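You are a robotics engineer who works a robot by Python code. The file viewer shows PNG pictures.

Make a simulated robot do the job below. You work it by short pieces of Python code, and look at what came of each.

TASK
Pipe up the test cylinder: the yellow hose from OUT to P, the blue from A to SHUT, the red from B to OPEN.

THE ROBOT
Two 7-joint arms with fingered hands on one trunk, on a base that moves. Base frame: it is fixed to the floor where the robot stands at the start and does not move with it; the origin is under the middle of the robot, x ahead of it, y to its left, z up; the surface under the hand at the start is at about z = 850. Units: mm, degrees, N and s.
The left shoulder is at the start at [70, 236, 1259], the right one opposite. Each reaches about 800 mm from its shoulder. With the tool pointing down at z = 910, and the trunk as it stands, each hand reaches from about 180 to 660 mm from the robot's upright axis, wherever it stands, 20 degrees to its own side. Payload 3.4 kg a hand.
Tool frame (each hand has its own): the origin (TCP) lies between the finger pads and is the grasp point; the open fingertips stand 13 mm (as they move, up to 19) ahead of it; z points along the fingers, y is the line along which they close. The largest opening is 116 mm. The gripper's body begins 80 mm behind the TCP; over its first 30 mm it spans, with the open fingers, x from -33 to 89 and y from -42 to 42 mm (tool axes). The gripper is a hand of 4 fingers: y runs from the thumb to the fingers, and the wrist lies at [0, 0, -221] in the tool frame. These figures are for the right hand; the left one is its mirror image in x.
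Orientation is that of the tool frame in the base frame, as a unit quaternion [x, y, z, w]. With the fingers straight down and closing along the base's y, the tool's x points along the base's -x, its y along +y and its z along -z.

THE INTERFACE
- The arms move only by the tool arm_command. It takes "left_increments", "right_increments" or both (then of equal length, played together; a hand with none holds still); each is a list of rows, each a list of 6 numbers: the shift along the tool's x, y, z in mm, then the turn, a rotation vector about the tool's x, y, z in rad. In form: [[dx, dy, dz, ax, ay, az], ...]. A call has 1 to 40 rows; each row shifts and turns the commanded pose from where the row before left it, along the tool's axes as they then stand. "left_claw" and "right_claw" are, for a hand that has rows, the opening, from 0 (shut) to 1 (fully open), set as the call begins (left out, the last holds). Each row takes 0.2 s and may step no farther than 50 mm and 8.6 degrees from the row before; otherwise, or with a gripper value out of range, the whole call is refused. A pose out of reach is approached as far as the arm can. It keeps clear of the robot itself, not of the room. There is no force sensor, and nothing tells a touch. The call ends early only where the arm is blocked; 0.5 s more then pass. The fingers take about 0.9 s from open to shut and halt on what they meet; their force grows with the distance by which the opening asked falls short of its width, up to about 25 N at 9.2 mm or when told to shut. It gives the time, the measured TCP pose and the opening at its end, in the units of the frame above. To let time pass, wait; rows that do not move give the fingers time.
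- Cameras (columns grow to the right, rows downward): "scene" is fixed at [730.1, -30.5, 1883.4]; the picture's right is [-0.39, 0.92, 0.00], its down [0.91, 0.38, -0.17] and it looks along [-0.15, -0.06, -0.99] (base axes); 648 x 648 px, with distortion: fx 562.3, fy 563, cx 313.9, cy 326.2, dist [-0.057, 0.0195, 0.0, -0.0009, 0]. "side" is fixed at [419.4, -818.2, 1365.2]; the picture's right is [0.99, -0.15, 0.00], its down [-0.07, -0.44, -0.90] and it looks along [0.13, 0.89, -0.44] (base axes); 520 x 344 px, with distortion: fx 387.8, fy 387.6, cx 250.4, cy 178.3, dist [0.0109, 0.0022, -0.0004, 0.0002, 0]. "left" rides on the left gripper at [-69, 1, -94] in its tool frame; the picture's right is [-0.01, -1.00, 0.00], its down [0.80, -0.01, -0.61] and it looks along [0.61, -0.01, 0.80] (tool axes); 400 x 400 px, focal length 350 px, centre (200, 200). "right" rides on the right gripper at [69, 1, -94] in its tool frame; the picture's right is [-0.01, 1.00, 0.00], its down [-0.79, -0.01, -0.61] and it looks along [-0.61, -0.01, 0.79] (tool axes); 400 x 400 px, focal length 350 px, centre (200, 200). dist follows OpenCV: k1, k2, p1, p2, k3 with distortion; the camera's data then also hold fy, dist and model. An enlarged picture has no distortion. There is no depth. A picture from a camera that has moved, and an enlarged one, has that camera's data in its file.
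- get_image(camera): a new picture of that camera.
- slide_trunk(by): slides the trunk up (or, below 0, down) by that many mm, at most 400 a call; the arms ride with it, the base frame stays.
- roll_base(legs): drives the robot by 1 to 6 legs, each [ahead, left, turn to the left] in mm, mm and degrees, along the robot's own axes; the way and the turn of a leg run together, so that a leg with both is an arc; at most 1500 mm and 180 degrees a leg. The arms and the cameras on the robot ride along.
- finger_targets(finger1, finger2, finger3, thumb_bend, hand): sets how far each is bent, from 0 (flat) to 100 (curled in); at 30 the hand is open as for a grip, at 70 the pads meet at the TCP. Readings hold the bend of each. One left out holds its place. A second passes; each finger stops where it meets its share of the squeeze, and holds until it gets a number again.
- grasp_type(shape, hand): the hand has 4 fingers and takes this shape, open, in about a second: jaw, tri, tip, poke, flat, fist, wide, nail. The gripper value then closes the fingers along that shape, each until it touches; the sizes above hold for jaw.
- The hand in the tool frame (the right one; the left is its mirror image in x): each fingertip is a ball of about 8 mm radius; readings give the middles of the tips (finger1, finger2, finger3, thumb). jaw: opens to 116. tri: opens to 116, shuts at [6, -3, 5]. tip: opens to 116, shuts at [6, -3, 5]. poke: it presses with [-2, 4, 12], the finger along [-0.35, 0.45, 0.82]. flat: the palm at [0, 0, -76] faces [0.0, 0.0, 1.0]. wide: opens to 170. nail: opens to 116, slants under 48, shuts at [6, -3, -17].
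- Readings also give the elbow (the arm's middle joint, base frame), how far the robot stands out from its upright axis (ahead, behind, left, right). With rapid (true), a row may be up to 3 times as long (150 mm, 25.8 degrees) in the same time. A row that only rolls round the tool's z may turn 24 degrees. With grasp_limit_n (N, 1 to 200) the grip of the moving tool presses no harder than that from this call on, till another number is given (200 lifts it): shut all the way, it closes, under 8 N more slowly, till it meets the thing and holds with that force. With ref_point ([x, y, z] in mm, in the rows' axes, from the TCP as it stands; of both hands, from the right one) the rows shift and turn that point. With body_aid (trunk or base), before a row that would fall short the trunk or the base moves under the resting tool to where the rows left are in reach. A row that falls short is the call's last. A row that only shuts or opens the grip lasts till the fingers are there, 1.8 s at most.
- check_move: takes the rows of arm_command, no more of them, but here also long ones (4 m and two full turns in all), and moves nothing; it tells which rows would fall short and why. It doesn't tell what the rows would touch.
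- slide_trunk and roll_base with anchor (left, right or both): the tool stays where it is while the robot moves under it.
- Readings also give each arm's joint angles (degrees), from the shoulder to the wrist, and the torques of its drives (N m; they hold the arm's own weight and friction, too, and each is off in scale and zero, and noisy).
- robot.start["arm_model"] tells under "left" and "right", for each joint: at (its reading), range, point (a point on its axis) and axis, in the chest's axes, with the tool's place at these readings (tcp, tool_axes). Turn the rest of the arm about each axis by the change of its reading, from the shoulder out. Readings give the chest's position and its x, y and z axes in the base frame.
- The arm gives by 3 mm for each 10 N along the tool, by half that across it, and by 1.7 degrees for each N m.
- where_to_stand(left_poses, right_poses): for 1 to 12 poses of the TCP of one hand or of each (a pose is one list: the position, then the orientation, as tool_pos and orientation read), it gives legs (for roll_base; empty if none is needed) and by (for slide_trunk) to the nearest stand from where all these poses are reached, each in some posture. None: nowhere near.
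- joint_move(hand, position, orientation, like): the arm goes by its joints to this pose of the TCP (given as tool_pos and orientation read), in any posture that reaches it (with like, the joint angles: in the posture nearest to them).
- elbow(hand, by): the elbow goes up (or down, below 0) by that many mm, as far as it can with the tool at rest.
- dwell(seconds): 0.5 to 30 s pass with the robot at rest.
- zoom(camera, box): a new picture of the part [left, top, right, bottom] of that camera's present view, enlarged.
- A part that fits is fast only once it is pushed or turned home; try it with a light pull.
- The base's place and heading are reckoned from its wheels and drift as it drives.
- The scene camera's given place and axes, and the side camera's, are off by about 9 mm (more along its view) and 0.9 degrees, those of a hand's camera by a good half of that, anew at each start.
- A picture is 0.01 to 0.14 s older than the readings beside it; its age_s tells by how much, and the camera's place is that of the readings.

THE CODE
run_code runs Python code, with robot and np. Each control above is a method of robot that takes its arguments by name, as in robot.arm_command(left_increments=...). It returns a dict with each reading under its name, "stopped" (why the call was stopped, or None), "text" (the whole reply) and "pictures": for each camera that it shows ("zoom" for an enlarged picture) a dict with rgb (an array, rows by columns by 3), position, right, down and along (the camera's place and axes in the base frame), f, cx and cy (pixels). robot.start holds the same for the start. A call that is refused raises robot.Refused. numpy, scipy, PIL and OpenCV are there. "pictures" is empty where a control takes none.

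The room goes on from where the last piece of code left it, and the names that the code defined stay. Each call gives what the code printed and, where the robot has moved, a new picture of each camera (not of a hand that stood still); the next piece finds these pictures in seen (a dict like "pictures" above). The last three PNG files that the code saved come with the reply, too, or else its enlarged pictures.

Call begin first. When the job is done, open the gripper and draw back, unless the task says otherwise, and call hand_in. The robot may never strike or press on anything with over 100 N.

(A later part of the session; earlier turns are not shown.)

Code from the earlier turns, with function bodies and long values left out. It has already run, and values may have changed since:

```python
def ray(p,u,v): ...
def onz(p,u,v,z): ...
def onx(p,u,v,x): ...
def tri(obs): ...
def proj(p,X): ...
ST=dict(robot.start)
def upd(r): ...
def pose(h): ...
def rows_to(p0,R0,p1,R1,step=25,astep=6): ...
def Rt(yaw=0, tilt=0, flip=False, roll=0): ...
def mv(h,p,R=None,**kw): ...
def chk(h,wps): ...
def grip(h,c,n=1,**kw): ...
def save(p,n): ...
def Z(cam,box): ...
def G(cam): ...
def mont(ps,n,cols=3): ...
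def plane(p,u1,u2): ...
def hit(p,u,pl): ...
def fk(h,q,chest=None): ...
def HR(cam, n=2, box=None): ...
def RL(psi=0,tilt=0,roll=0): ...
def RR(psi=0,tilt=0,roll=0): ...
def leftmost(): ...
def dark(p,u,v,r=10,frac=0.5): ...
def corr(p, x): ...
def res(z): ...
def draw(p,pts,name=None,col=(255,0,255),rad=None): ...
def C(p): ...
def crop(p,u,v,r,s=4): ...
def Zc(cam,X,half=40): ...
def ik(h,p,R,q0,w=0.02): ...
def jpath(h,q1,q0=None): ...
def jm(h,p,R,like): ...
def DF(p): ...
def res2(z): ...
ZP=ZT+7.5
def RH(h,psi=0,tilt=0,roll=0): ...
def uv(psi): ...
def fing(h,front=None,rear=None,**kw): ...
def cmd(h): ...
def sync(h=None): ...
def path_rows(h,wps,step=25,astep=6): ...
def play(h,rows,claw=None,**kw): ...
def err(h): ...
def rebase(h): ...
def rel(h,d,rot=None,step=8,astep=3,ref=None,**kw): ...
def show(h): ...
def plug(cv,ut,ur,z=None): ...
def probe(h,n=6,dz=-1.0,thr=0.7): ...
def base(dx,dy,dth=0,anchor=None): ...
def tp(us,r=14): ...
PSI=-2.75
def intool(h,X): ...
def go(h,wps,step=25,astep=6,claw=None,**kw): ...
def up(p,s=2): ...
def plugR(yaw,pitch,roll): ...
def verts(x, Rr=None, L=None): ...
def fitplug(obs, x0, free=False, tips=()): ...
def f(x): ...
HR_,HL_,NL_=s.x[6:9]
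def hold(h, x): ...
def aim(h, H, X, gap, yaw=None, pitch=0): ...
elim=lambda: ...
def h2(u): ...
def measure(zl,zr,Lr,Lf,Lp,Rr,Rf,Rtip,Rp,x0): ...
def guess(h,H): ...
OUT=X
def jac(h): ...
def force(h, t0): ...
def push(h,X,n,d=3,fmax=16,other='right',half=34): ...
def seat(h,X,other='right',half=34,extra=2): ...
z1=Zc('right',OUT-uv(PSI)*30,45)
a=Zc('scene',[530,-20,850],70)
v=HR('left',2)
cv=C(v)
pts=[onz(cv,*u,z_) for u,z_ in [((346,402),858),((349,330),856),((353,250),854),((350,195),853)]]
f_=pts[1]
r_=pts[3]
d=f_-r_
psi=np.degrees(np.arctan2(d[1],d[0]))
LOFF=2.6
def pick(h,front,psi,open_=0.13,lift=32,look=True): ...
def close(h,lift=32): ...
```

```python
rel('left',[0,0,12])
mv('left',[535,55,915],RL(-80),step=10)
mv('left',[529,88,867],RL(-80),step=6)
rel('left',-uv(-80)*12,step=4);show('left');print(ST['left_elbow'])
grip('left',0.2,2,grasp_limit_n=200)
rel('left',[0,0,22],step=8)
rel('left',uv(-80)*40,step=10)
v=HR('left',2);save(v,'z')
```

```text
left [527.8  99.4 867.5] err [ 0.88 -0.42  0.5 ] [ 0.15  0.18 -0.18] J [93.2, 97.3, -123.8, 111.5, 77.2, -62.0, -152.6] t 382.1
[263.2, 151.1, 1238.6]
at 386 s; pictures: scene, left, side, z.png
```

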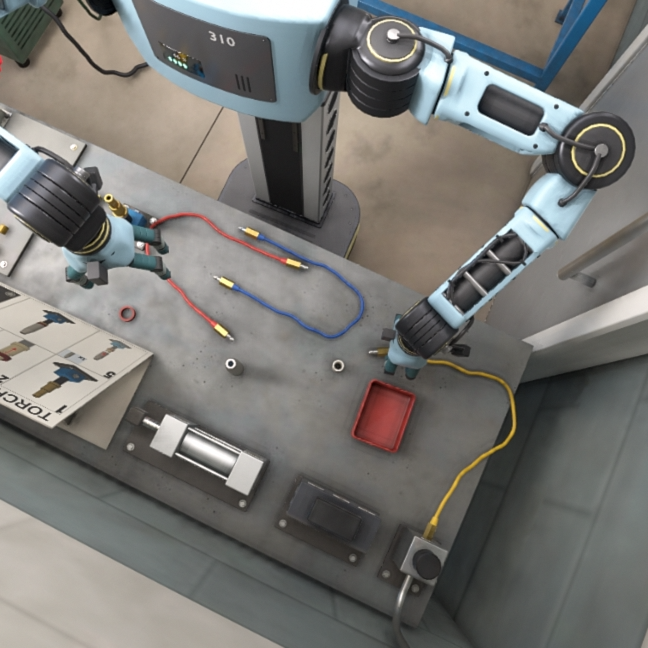

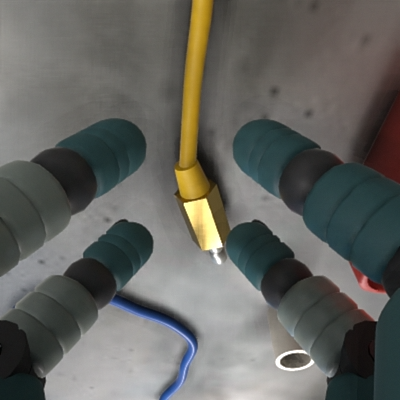

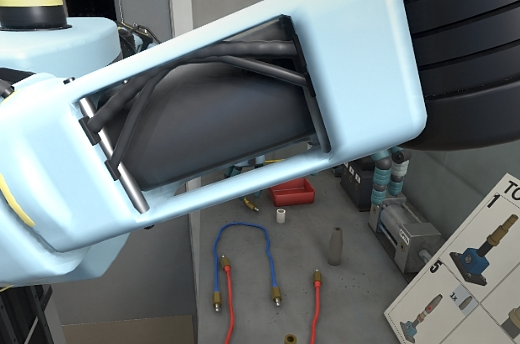

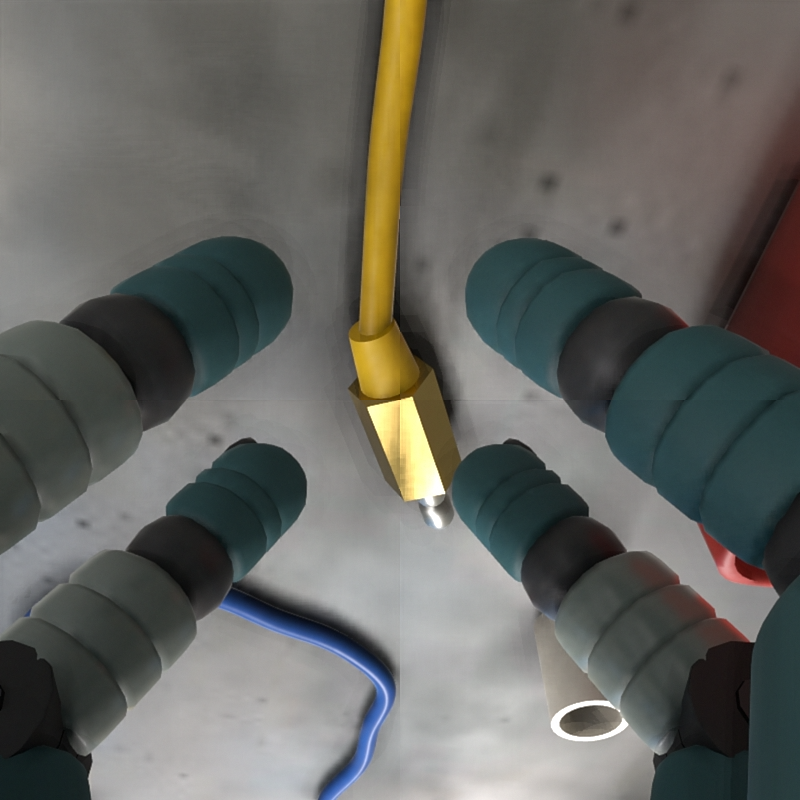

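```python
cv=C(v);tip,psp=plug(cv,(438,529),(373,335));J=onz(cv,373,335,ZP)
hp=[onz(cv,*u,z_) for u,z_ in [((378,280),855.5),((384,190),854.5),((397,80),853.5)]];print(J,hp)
d=J-hp[2];psi=np.degrees(np.arctan2(d[1],d[0]));print(psi)
rearpt=J-uv(psi)*15
ps=psi+8
go('right',[([580,-250,1050],RR(70,20)),([555,-150,945],RR(92,45))]);show('right');print(ST['right_elbow'])
grip('left',0.3,1)
pick('left',rearpt+uv(ps)*38,ps,open_=0.3)
z1=Zc('right',J+uv(psp)*20,50);v=HR('left',1,(80,110,320,350));mont([z1,v],'z')
```

```text
tip [556.04   4.97 856.5 ] len 55.3 psi -65.1
[532.74  55.16 856.5 ] [array([531.89,  66.15, 855.5 ]), array([530.27,  82.25, 854.5 ]), array([529.43,  99.19, 853.5 ])]
-85.70684712844742
right [ 554.1 -150.5  945.4] err [-0.9 -0.5  0.4] [-0.1  -0.24  0.27] J [78.6, 6.3, -106.6, 95.3, -104.3, 28.6, 90.8] t 389.5
[541.5, -598.9, 1196.7]
left [534.4  50.4 868.2] err [ 1.1  -0.52  0.2 ] [ 0.05  0.25 -0.28] J [89.6, 92.5, -121.8, 117.1, 74.0, -61.9, -139.3] t 392.9
at 393 s; pictures: scene, right, left, side, z.png
```

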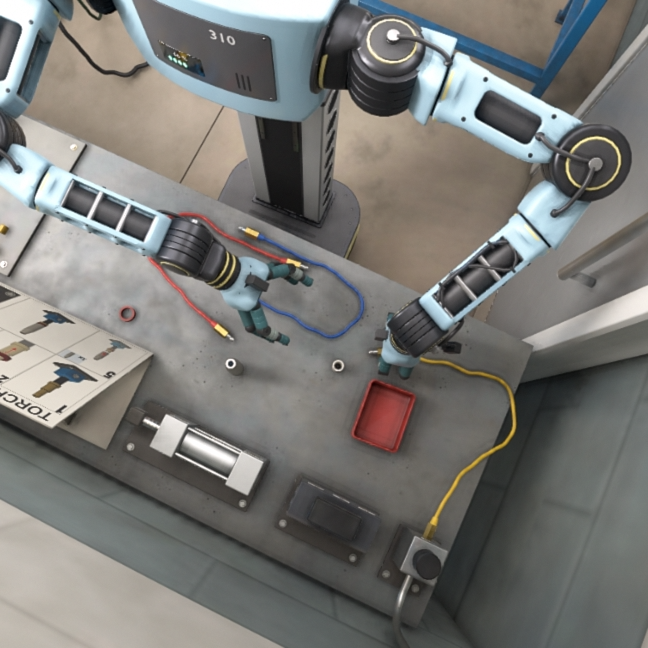

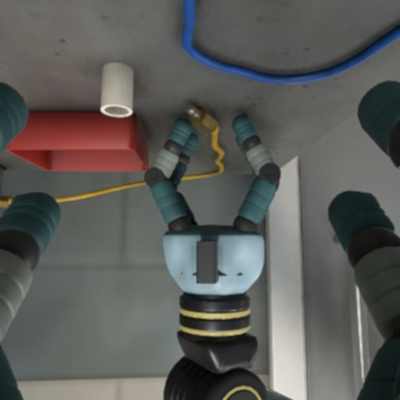

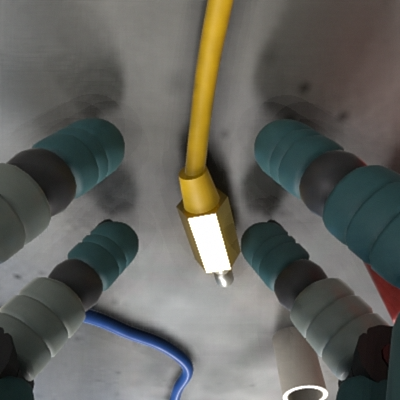

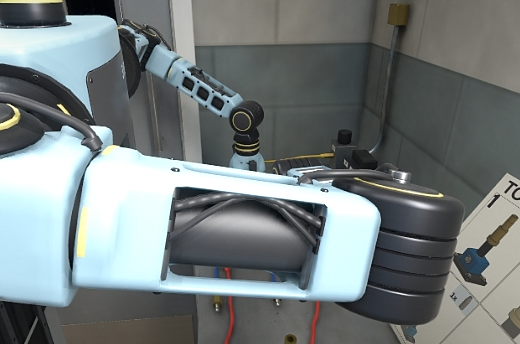

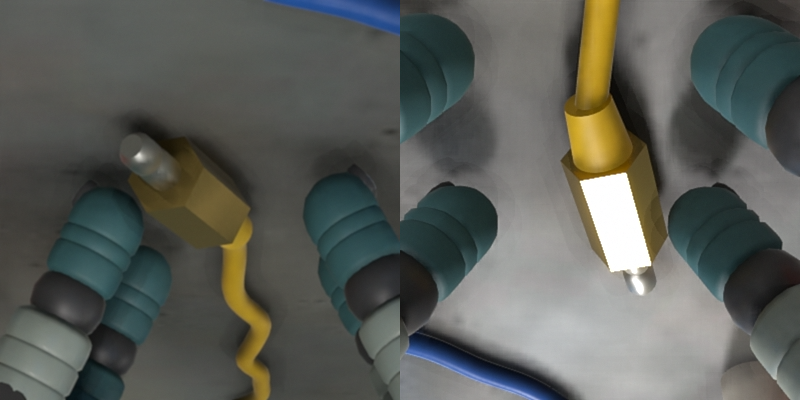

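```python
pc,Rc=cmd('left');rel('left',-Rc[:,1]*2.0,rot=[0,0,4],ref=pc-Rc[:,0]*19)
rel('left',[0,0,-3])
probe('left',6)
rel('left',[0,0,0.7])
grip('left',0.3,1,grasp_limit_n=14)
fing('left',rear=71)
z1=Zc('right',J+uv(psp)*20,50);v1=HR('left',1,(80,110,320,350))
rel('left',[0,0,14],step=5);print(ST['left_fingertips'])
z2=Zc('right',J+uv(psp)*20,50);v2=HR('left',1,(80,110,320,350));mont([z1,v1,z2,v2],'z',4)
```

```text
864.0 [535.7  52.4 864. ] [-0.84  0.73 -0.  ] 4.62
863.0 [536.3  51.9 863.7] [-0.24  0.23  0.7 ] 3.91
tips [[-19.0, 7.9, 3.7], [19.4, 25.8, 5.1], [18.4, -25.8, 4.9], [-18.9, -17.2, 6.9]] [70.0, 58.0, 58.0, 67.0]
[[-18.6, 7.3, 3.7], [19.4, 25.8, 5.1], [18.4, -25.8, 4.9], [-19.2, -11.9, 6.9]]
at 400 s; pictures: scene, left, side, z.png
```

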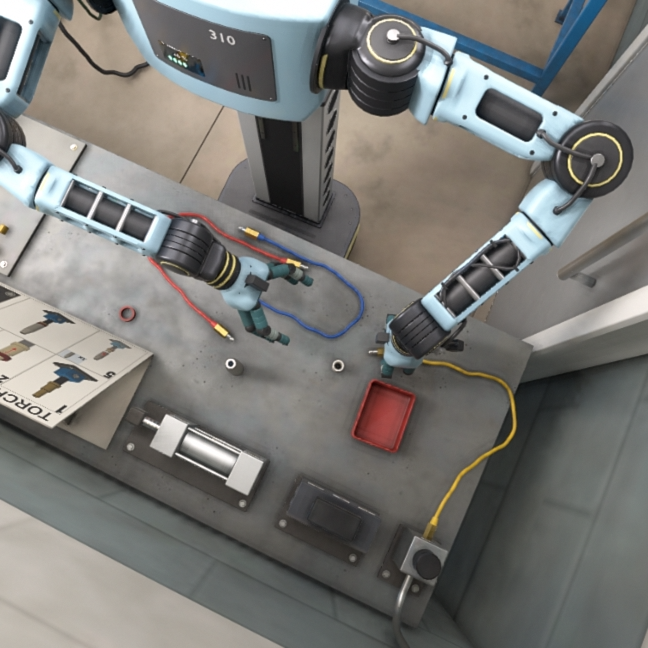

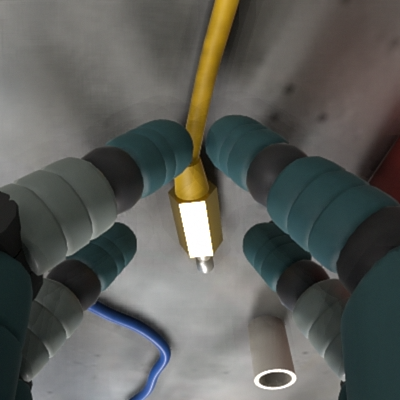

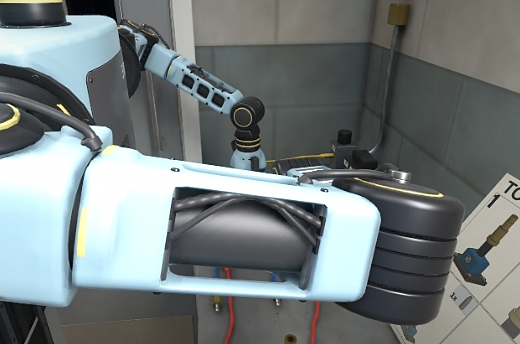

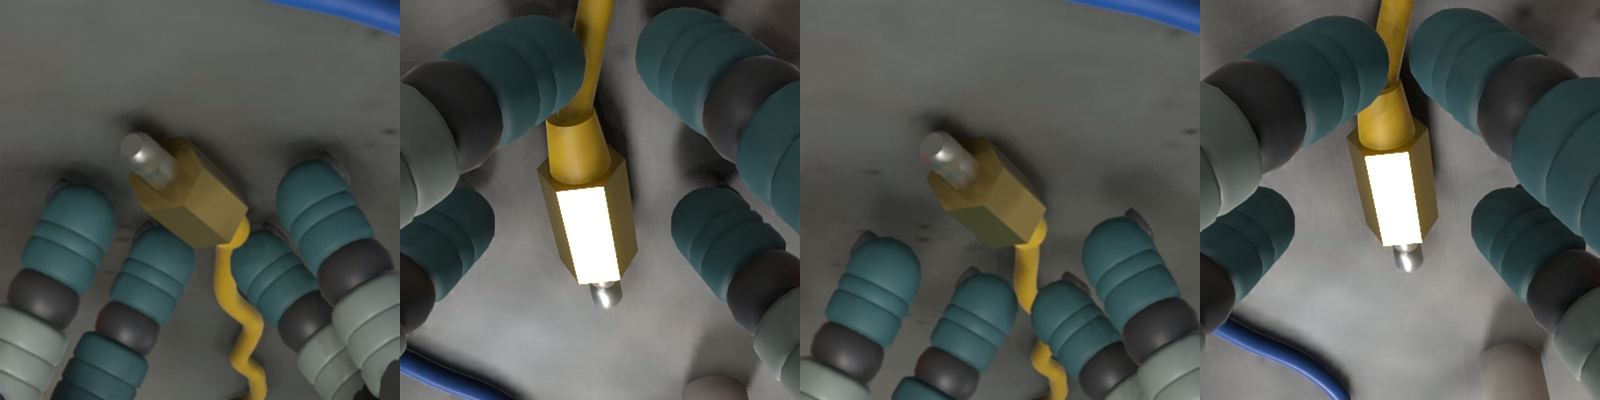

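```python
def height(p,u,xy):
    o,d=ray(p,*u);t=((np.array(xy[:2])-o[:2])@d[:2])/(d[:2]@d[:2]);X=o+t*d;return X
p,R=v1['tool'];cv=C(v1)
for t,u in [([19.4,25.8,5.1],(318,199)),([18.4,-25.8,4.9],(77,222))]:
    X=p+R@np.array(t);print('ball',X,height(z1,u,X))
print('tip',tri([(z1,134,153),(cv,207,303)]))
x0=np.array(list(tip-uv(psp)*16)+[psp,0,0])
xx=fitplug([(cv,'r',(159,192)),(cv,'r',(202,187)),(cv,'r',(139,172)),(cv,'r',(225,156)),(cv,'f',(180,283)),(cv,'f',(219,281)),(cv,'f',(237,252))],x0)
mont([up(z1,3),up(v1,3)],'z')
```

```text
ball [518.23  27.24 859.88] [516.88  27.06 859.83]
ball [567.53  42.51 860.56] [567.88  42.49 859.72]
tip (array([555.49,   8.84, 857.68]), [0.1, 0.1])
rms px 1.32 [549.97  21.19 855.3  -65.48   1.29  -0.89]
at 400 s; pictures: none, as the robot has not moved
```

```python
grip('left',0.22,2,grasp_limit_n=200)
rel('left',[0,0,-11.7],step=5);print(cmd('left')[0])
probe('left',6)
r=grip('left',0,1,grasp_limit_n=6);print(r['left_fingertips'])
v0=HR('left',1,(80,110,320,350));z0=Zc('right',J+uv(psp)*20,50)
rel('left',[0,0,3],step=1.5);print(ST['left_fingertips'])
v1=HR('left',1,(80,110,320,350));z1=Zc('right',J+uv(psp)*20,50)
mont([z0,v0,z1,v1],'z',4)
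```

```text
[536.54  51.67 866.  ]
865.0 [536.5  52.7 864.4] [-0.04  1.03 -0.6 ] 4.8
864.0 [536.7  52.2 863.7] [ 0.16  0.53 -0.3 ] 4.59
863.0 [536.6  52.1 863.6] [0.06 0.43 0.6 ] 5.16
862.0 [536.8  52.1 864.3] [0.26 0.43 2.3 ] 3.82
[[-18.7, 11.1, 5.1], [18.7, 14.7, 5.3], [18.9, -16.3, 4.6], [-18.8, -10.1, 5.0]]
[[-19.0, 8.7, 6.0], [19.2, 13.0, 3.4], [18.9, -13.9, 6.0], [-18.9, -7.8, 6.1]]
at 405 s; pictures: scene, left, side, z.png
```

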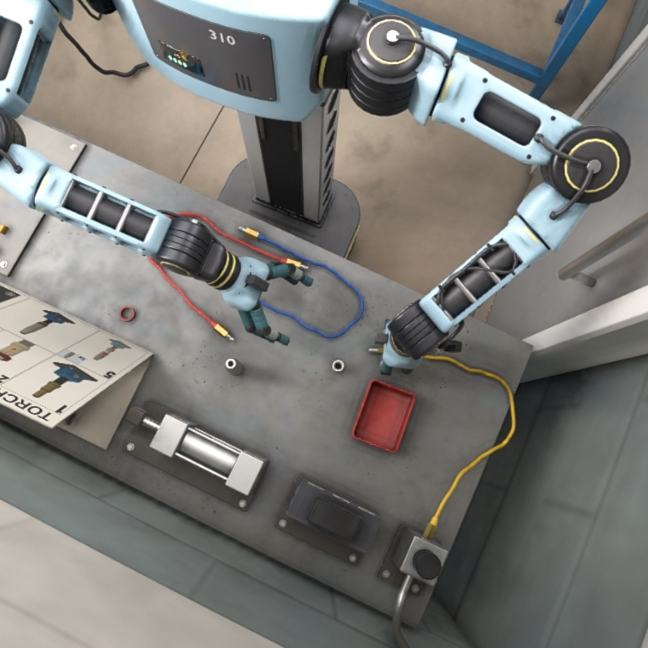

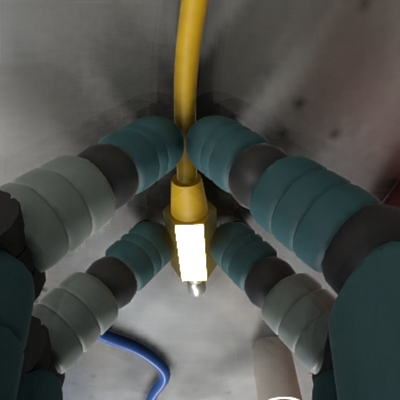

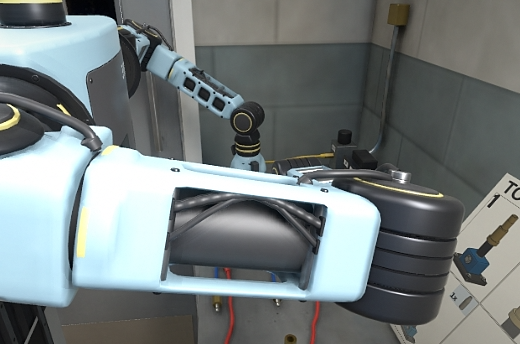

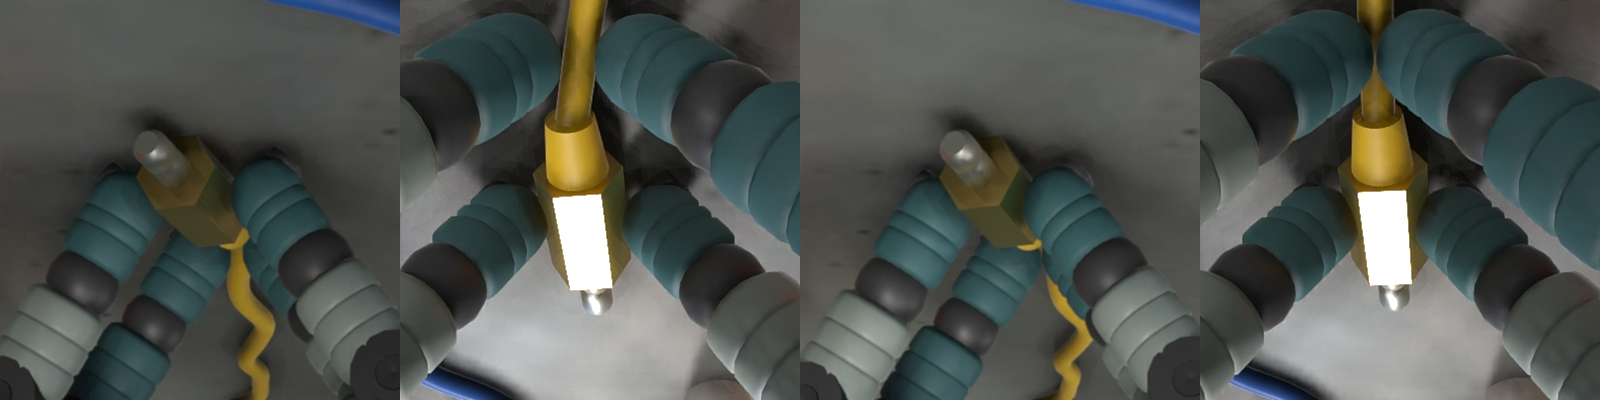

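```python
fing('left',front=58)
pc,Rc=cmd('left');fp=pc+Rc@np.array([19,0,5]);print(fp)
hd=Rc[:,0];lat=np.cross([0,0,1],hd) # turning about +lat dips the front
rel('left',[0,0,0.5],rot=lat*16,ref=fp,astep=3);show('left');print(ST['left_fingertips'])
v1=C(HR('left',1,(100,130,280,310)));z1=Zc('right',J+uv(psp)*20,40)
mont([up(v1),up(z1)],'z')
```

```text
tips [[-19.0, 8.7, 6.0], [19.2, 16.4, 5.3], [18.7, -18.3, 4.8], [-18.9, -7.8, 6.1]] [69.0, 64.0, 63.0, 70.0]
[541.87  33.43 860.  ]
left [536.8  50.5 870.9] err [-0.34  0.86  0.36] [ 0.04 -0.21 -0.16] J [86.7, 81.8, -120.4, 118.6, 62.8, -74.9, -118.7] t 408.8
[[-19.0, 8.7, 6.0], [19.3, 25.9, 5.4], [18.5, -25.9, 5.5], [-18.9, -7.8, 6.1]]
at 409 s; pictures: scene, left, side, z.png
```

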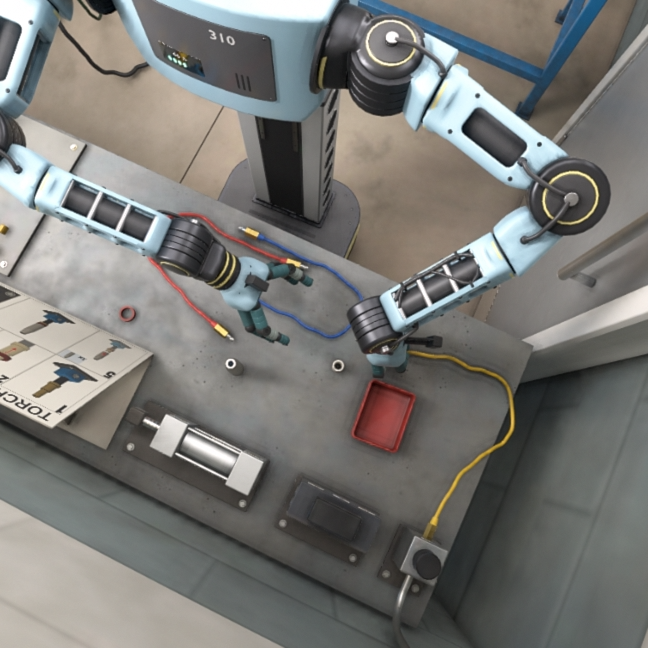

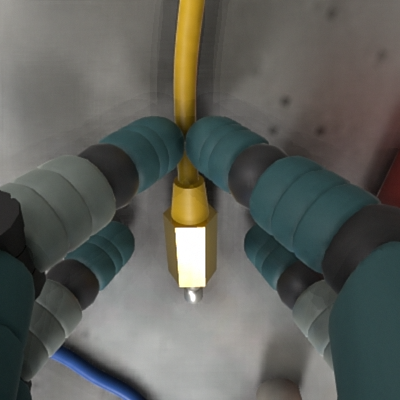

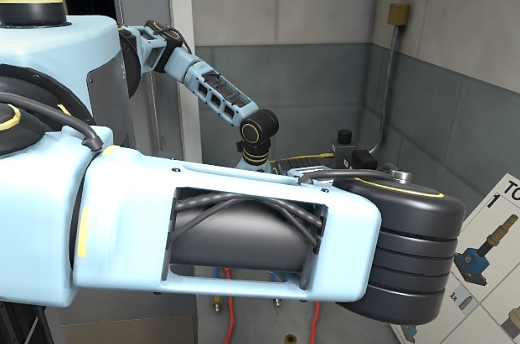

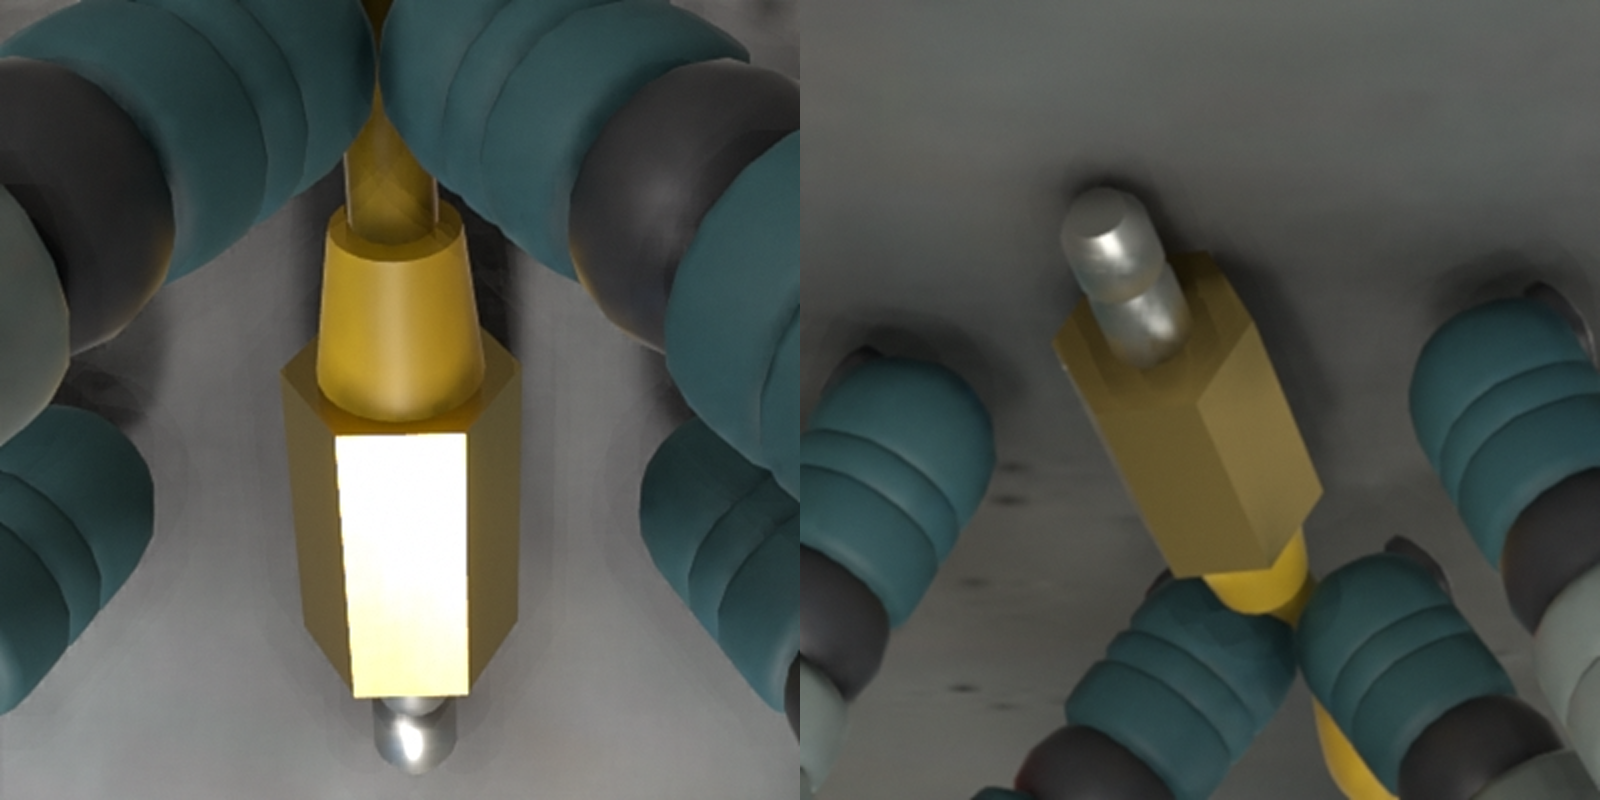

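```python
oL=[(v1,'r',h2(u)) for u in [(282,371),(335,434),(466,434),(521,365)]]+[(v1,'f',h2(u)) for u in [(305,625),(354,696),(468,693),(518,620)]]
oR=[(z1,'f',h2((u[0]-800,u[1]))) for u in [(1053,342),(1199,402),(1254,322)]]+[(z1,'r',h2((u[0]-800,u[1]))) for u in [(1174,578),(1269,568),(1323,490)]]
p,R=pose('left');x0=list(p+R@np.array([32,0,6]))+[-72,-8,0]
xa=fitplug(oL,x0);xb=fitplug(oR,xa,tips=[(z1,h2((296,211)))]);xc=fitplug(oL+oR,xa,tips=[(z1,h2((296,211)))])
for x in (xa,xb,xc):
    ax=plugR(*x[3:6])[:,0];f_=intool('left',x[:3]);a_=R.T@ax;print(f_,a_,'at front pair',f_+a_*(19-f_[0])/a_[0])
for t,u in [([19.3,25.9,5.4],(692,380)),([18.5,-25.9,5.5],(115,437))]:
    X=p+R@np.array(t);print('ball',X,height(z1,h2(u),X))
```

```text
rms px 0.53 [546.07  23.5  855.32 -72.37 -13.64  60.19]
rms px 0.66 [545.83  22.63 856.06 -72.84 -13.16  -0.07]
rms px 0.75 [545.89  23.64 855.65 -72.61 -13.58  -0.06]
[31.7  -1.34  7.14] [ 1.   -0.02 -0.04] at front pair [19.   -1.03  7.65]
[32.24 -0.87  6.21] [ 1.   -0.02 -0.05] at front pair [19.   -0.65  6.86]
[31.43 -1.21  6.87] [ 1.   -0.02 -0.04] at front pair [19.   -0.96  7.39]
ball [516.7   26.92 860.3 ] [517.19  26.98 858.34]
ball [566.24  42.08 860.62] [565.92  42.09 858.21]
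at 409 s; pictures: none, as the robot has not moved
```

```python
pc,Rc=cmd('left');fp=pc+Rc@np.array([19,0,5])
rel('left',[0,0,0.2],rot=lat*5.5,ref=fp,astep=3)
r=grip('left',None,1,grasp_limit_n=12) if False else None
ims=[];ims2=[]
fing('left',front=64)
for k in range(3):
    if k==0: fing('left',front=70)
    else: upd(robot.dwell(seconds=1.5));print(ST['left_fingertips'])
    ims.append(HR('left',1,(100,130,280,310)));ims2.append(Zc('right',J+uv(psp)*20,40))
mont(ims+ims2,'z',3)
```

```text
tips [[-19.0, 8.7, 6.0], [18.6, 17.5, 4.5], [18.7, -18.7, 5.1], [-18.9, -7.8, 6.1]] [69.0, 63.0, 63.0, 70.0]
tips [[-19.0, 8.7, 6.0], [19.0, 14.9, 5.2], [19.5, -15.5, 6.3], [-18.9, -7.8, 6.1]] [69.0, 65.0, 65.0, 70.0]
[[-19.0, 8.7, 6.0], [19.0, 14.9, 5.2], [19.5, -15.5, 6.3], [-18.9, -7.8, 6.1]]
[[-19.0, 8.7, 6.0], [19.0, 14.9, 5.2], [19.5, -15.5, 6.3], [-18.9, -7.8, 6.1]]
at 415 s; pictures: scene, left, side, z.png
```

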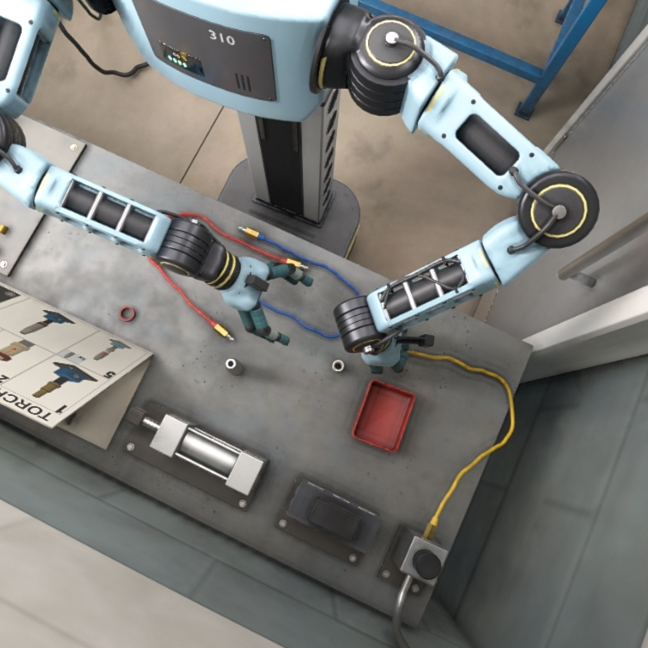

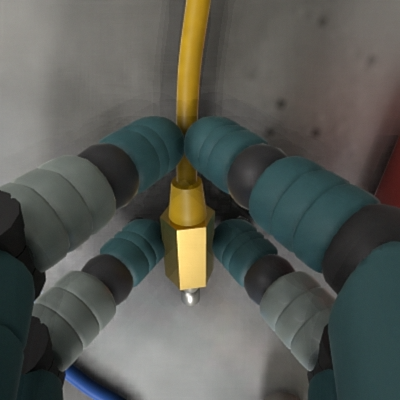

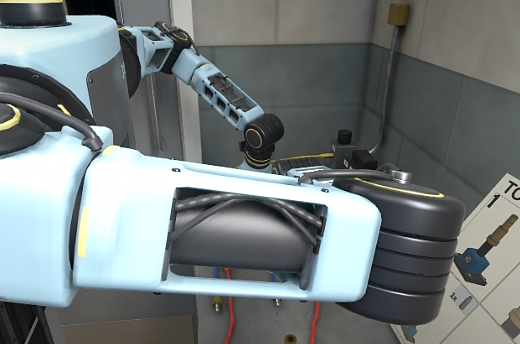

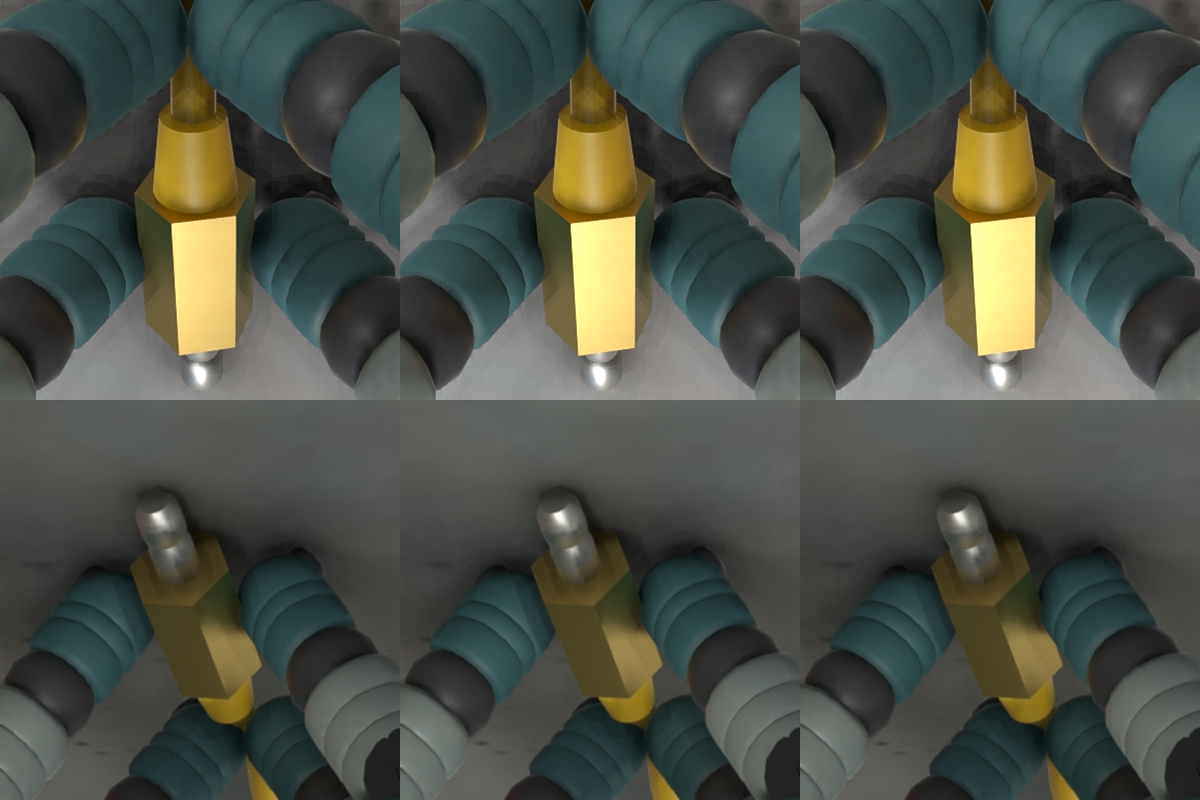

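```python
ims=[];ims2=[]
def snap(half=40):
    p,R=pose('left');print(ST['left_fingertips'])
    ims.append(HR('left',1,(100,130,280,310)));ims2.append(Zc('right',p+R@np.array([19,0,5]),half))
rel('left',[0,0,15],step=3);snap()
pc,Rc=cmd('left');fp=pc+Rc@np.array([19,0,5])
rel('left',[0,0,25],rot=-lat*21.5,ref=fp,astep=3);snap()
upd(robot.arm_command(left_increments=[[0]*6],grasp_limit_n=16));upd(robot.dwell(seconds=2));snap()
mont(ims+ims2,'z',3)
```

```text
[[-19.0, 8.7, 6.0], [19.0, 14.9, 5.2], [19.5, -15.5, 6.3], [-18.8, -6.3, 5.7]]
[[-19.0, 8.7, 6.0], [19.0, 14.9, 5.2], [19.5, -15.5, 6.3], [-18.8, -6.3, 5.7]]
[[-19.0, 8.7, 6.0], [19.0, 14.9, 5.2], [19.5, -15.5, 6.3], [-18.8, -6.3, 5.7]]
at 422 s; pictures: scene, left, side, z.png
```

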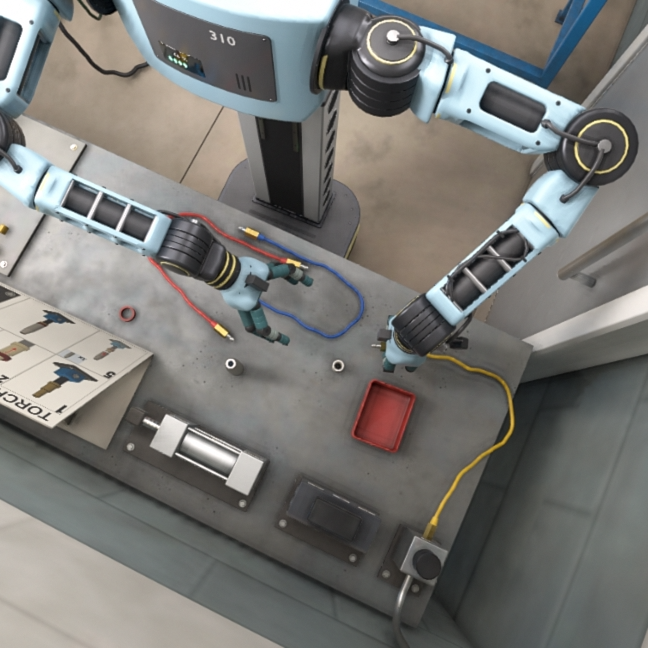

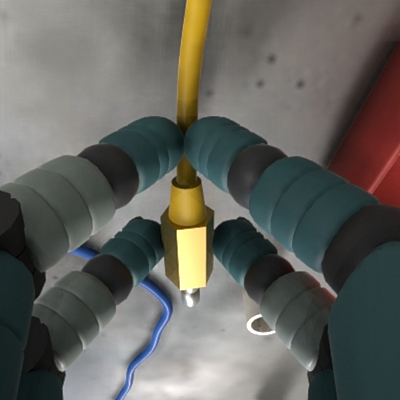

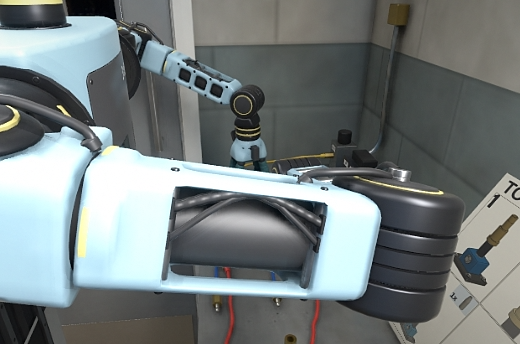

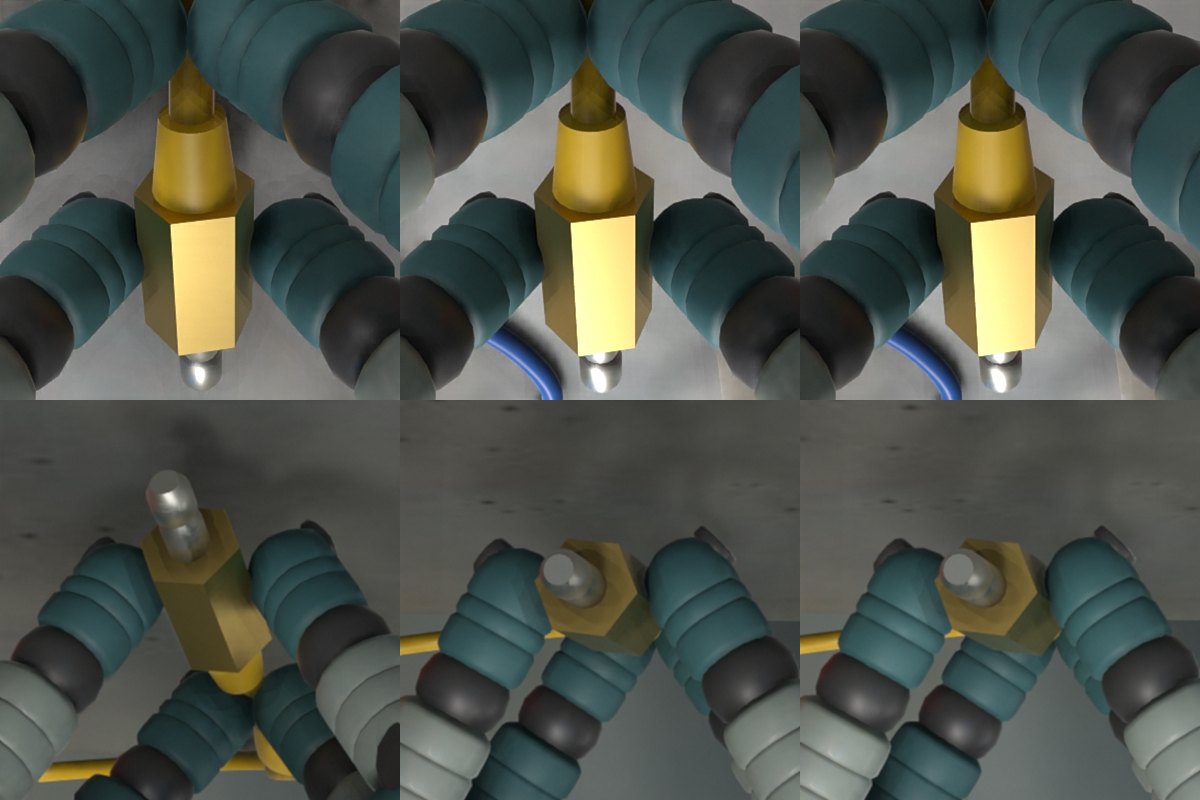

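```python
go('right',[([560,-160,1020],RR(85,42)),([700,-140,1015],RR(68,40))]);show('right');print(ST['right_elbow'])
go('left',[([545,60,1020],RL(-60)),([650,120,1040],RL(-15)),([735,112,1000],RL(PSI)),([742,105,925],None)],step=12,astep=4);show('left');print(ST['left_elbow'])
PP=np.array([814.,101.,904.])
zl=Zc('left',PP-uv(PSI)*35+[0,0,12],75);zr=Zc('right',PP-uv(PSI)*35+[0,0,8],50)
mont([up(zl),up(zr)],'z')
```

```text
right [ 698.  -139.4 1014.3] err [-2.   0.6 -0.7] [0.02 0.08 0.09] J [86.8, -1.7, -98.4, 74.8, -99.4, 41.7, 103.0] t 424.7
[545.4, -560.5, 1231.0]
left [743.1 104.1 926.1] err [ 1.1 -0.9  1.1] [-0.23 -0.11 -0.46] J [79.7, 56.9, -96.3, 59.9, 92.8, -74.0, -90.2] t 437.7
[446.1, 89.7, 1232.0]
at 438 s; pictures: scene, right, left, side, z.png
```

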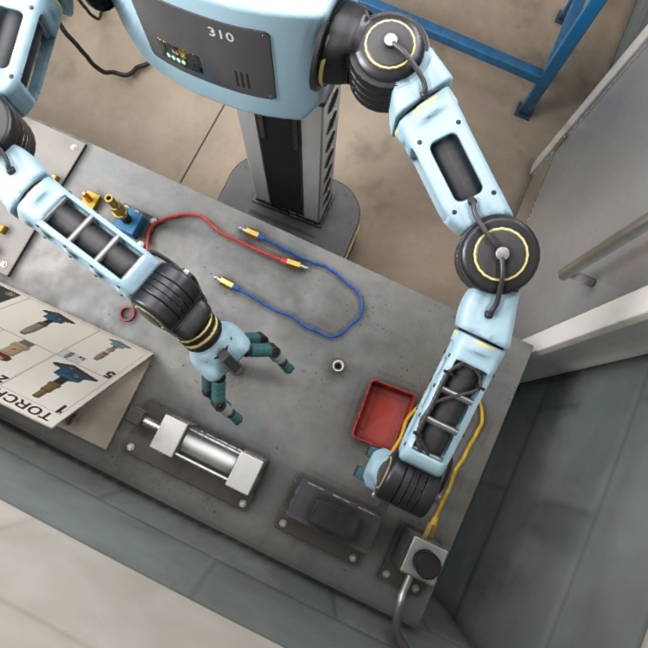

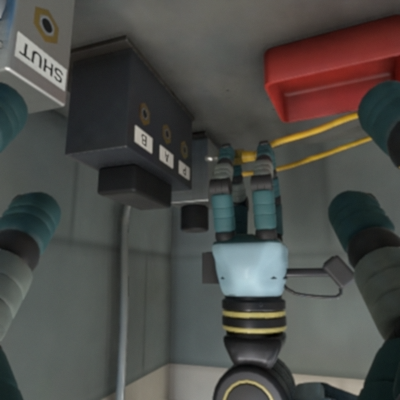

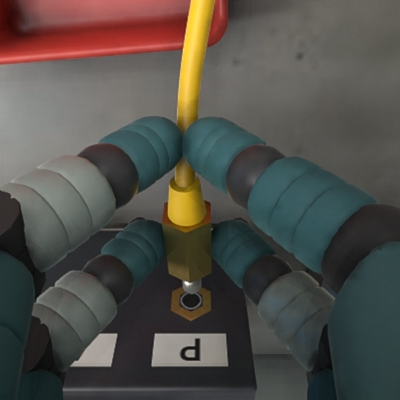

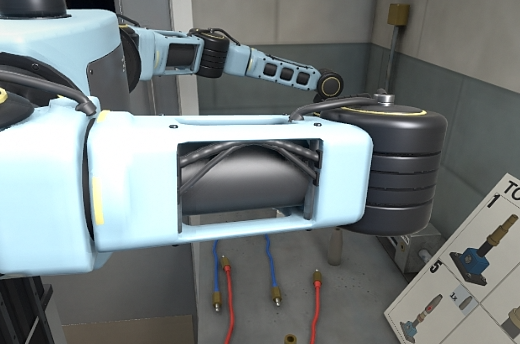

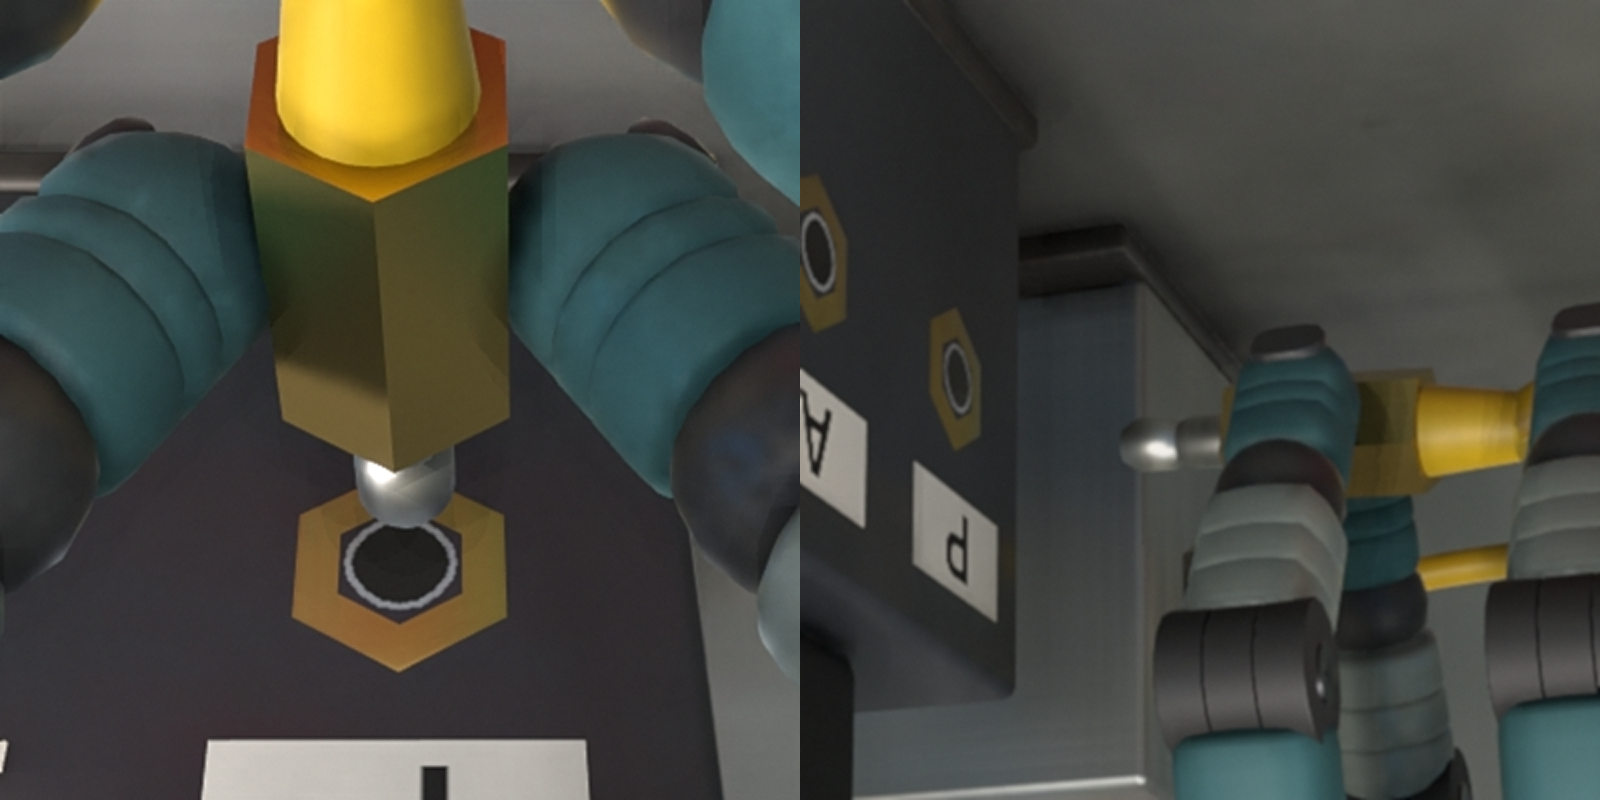

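```python
H=(np.array([32,0,6.]),np.array([1,0,0.]))
xs,X=measure(zl,zr,[(245,148),(374,201),(508,147),(259,45),(504,42)],[(284,418),(393,472),(510,417)],(400,565),[],[],(1121,446),(957,379),guess('left',H))
H=hold('left',xs);print(H);PP=X
pt,Rt_=aim('left',H,PP,NL_+4,pitch=1.5);print(pt,Rt_[:,0],Rt_[:,2])
go('left',[(pt-uv(PSI)*10,Rt_),(pt,None)],step=6);show('left')
zl=Zc('left',PP-uv(PSI)*22+[0,0,0],65);zr=Zc('right',PP-uv(PSI)*22,36)
mont([up(zl),up(zr)],'z')
```

```text
rms 0.59 plug [773.69 102.91 917.65  -1.22  -4.71 -29.11] port [813.55 100.32 904.58] off [0.25 0.15 0.16]
tip - port (along, left, up) [-23.75   1.11  11.74] face - port [-39.93   0.68  13.07]
(array([31.76,  0.56,  7.35]), array([ 1.  , -0.03,  0.08]))
[761.1  104.25 908.45] [ 0.99 -0.07  0.11] [ 0.11 -0.01 -0.99]
left [761.4 103.9 908.2] err [ 0.3  -0.35 -0.25] [-0.05  0.03  0.03] J [76.7, 56.7, -95.0, 59.4, 91.9, -66.0, -91.6] t 439.3
at 439 s; pictures: scene, left, side, z.png
```

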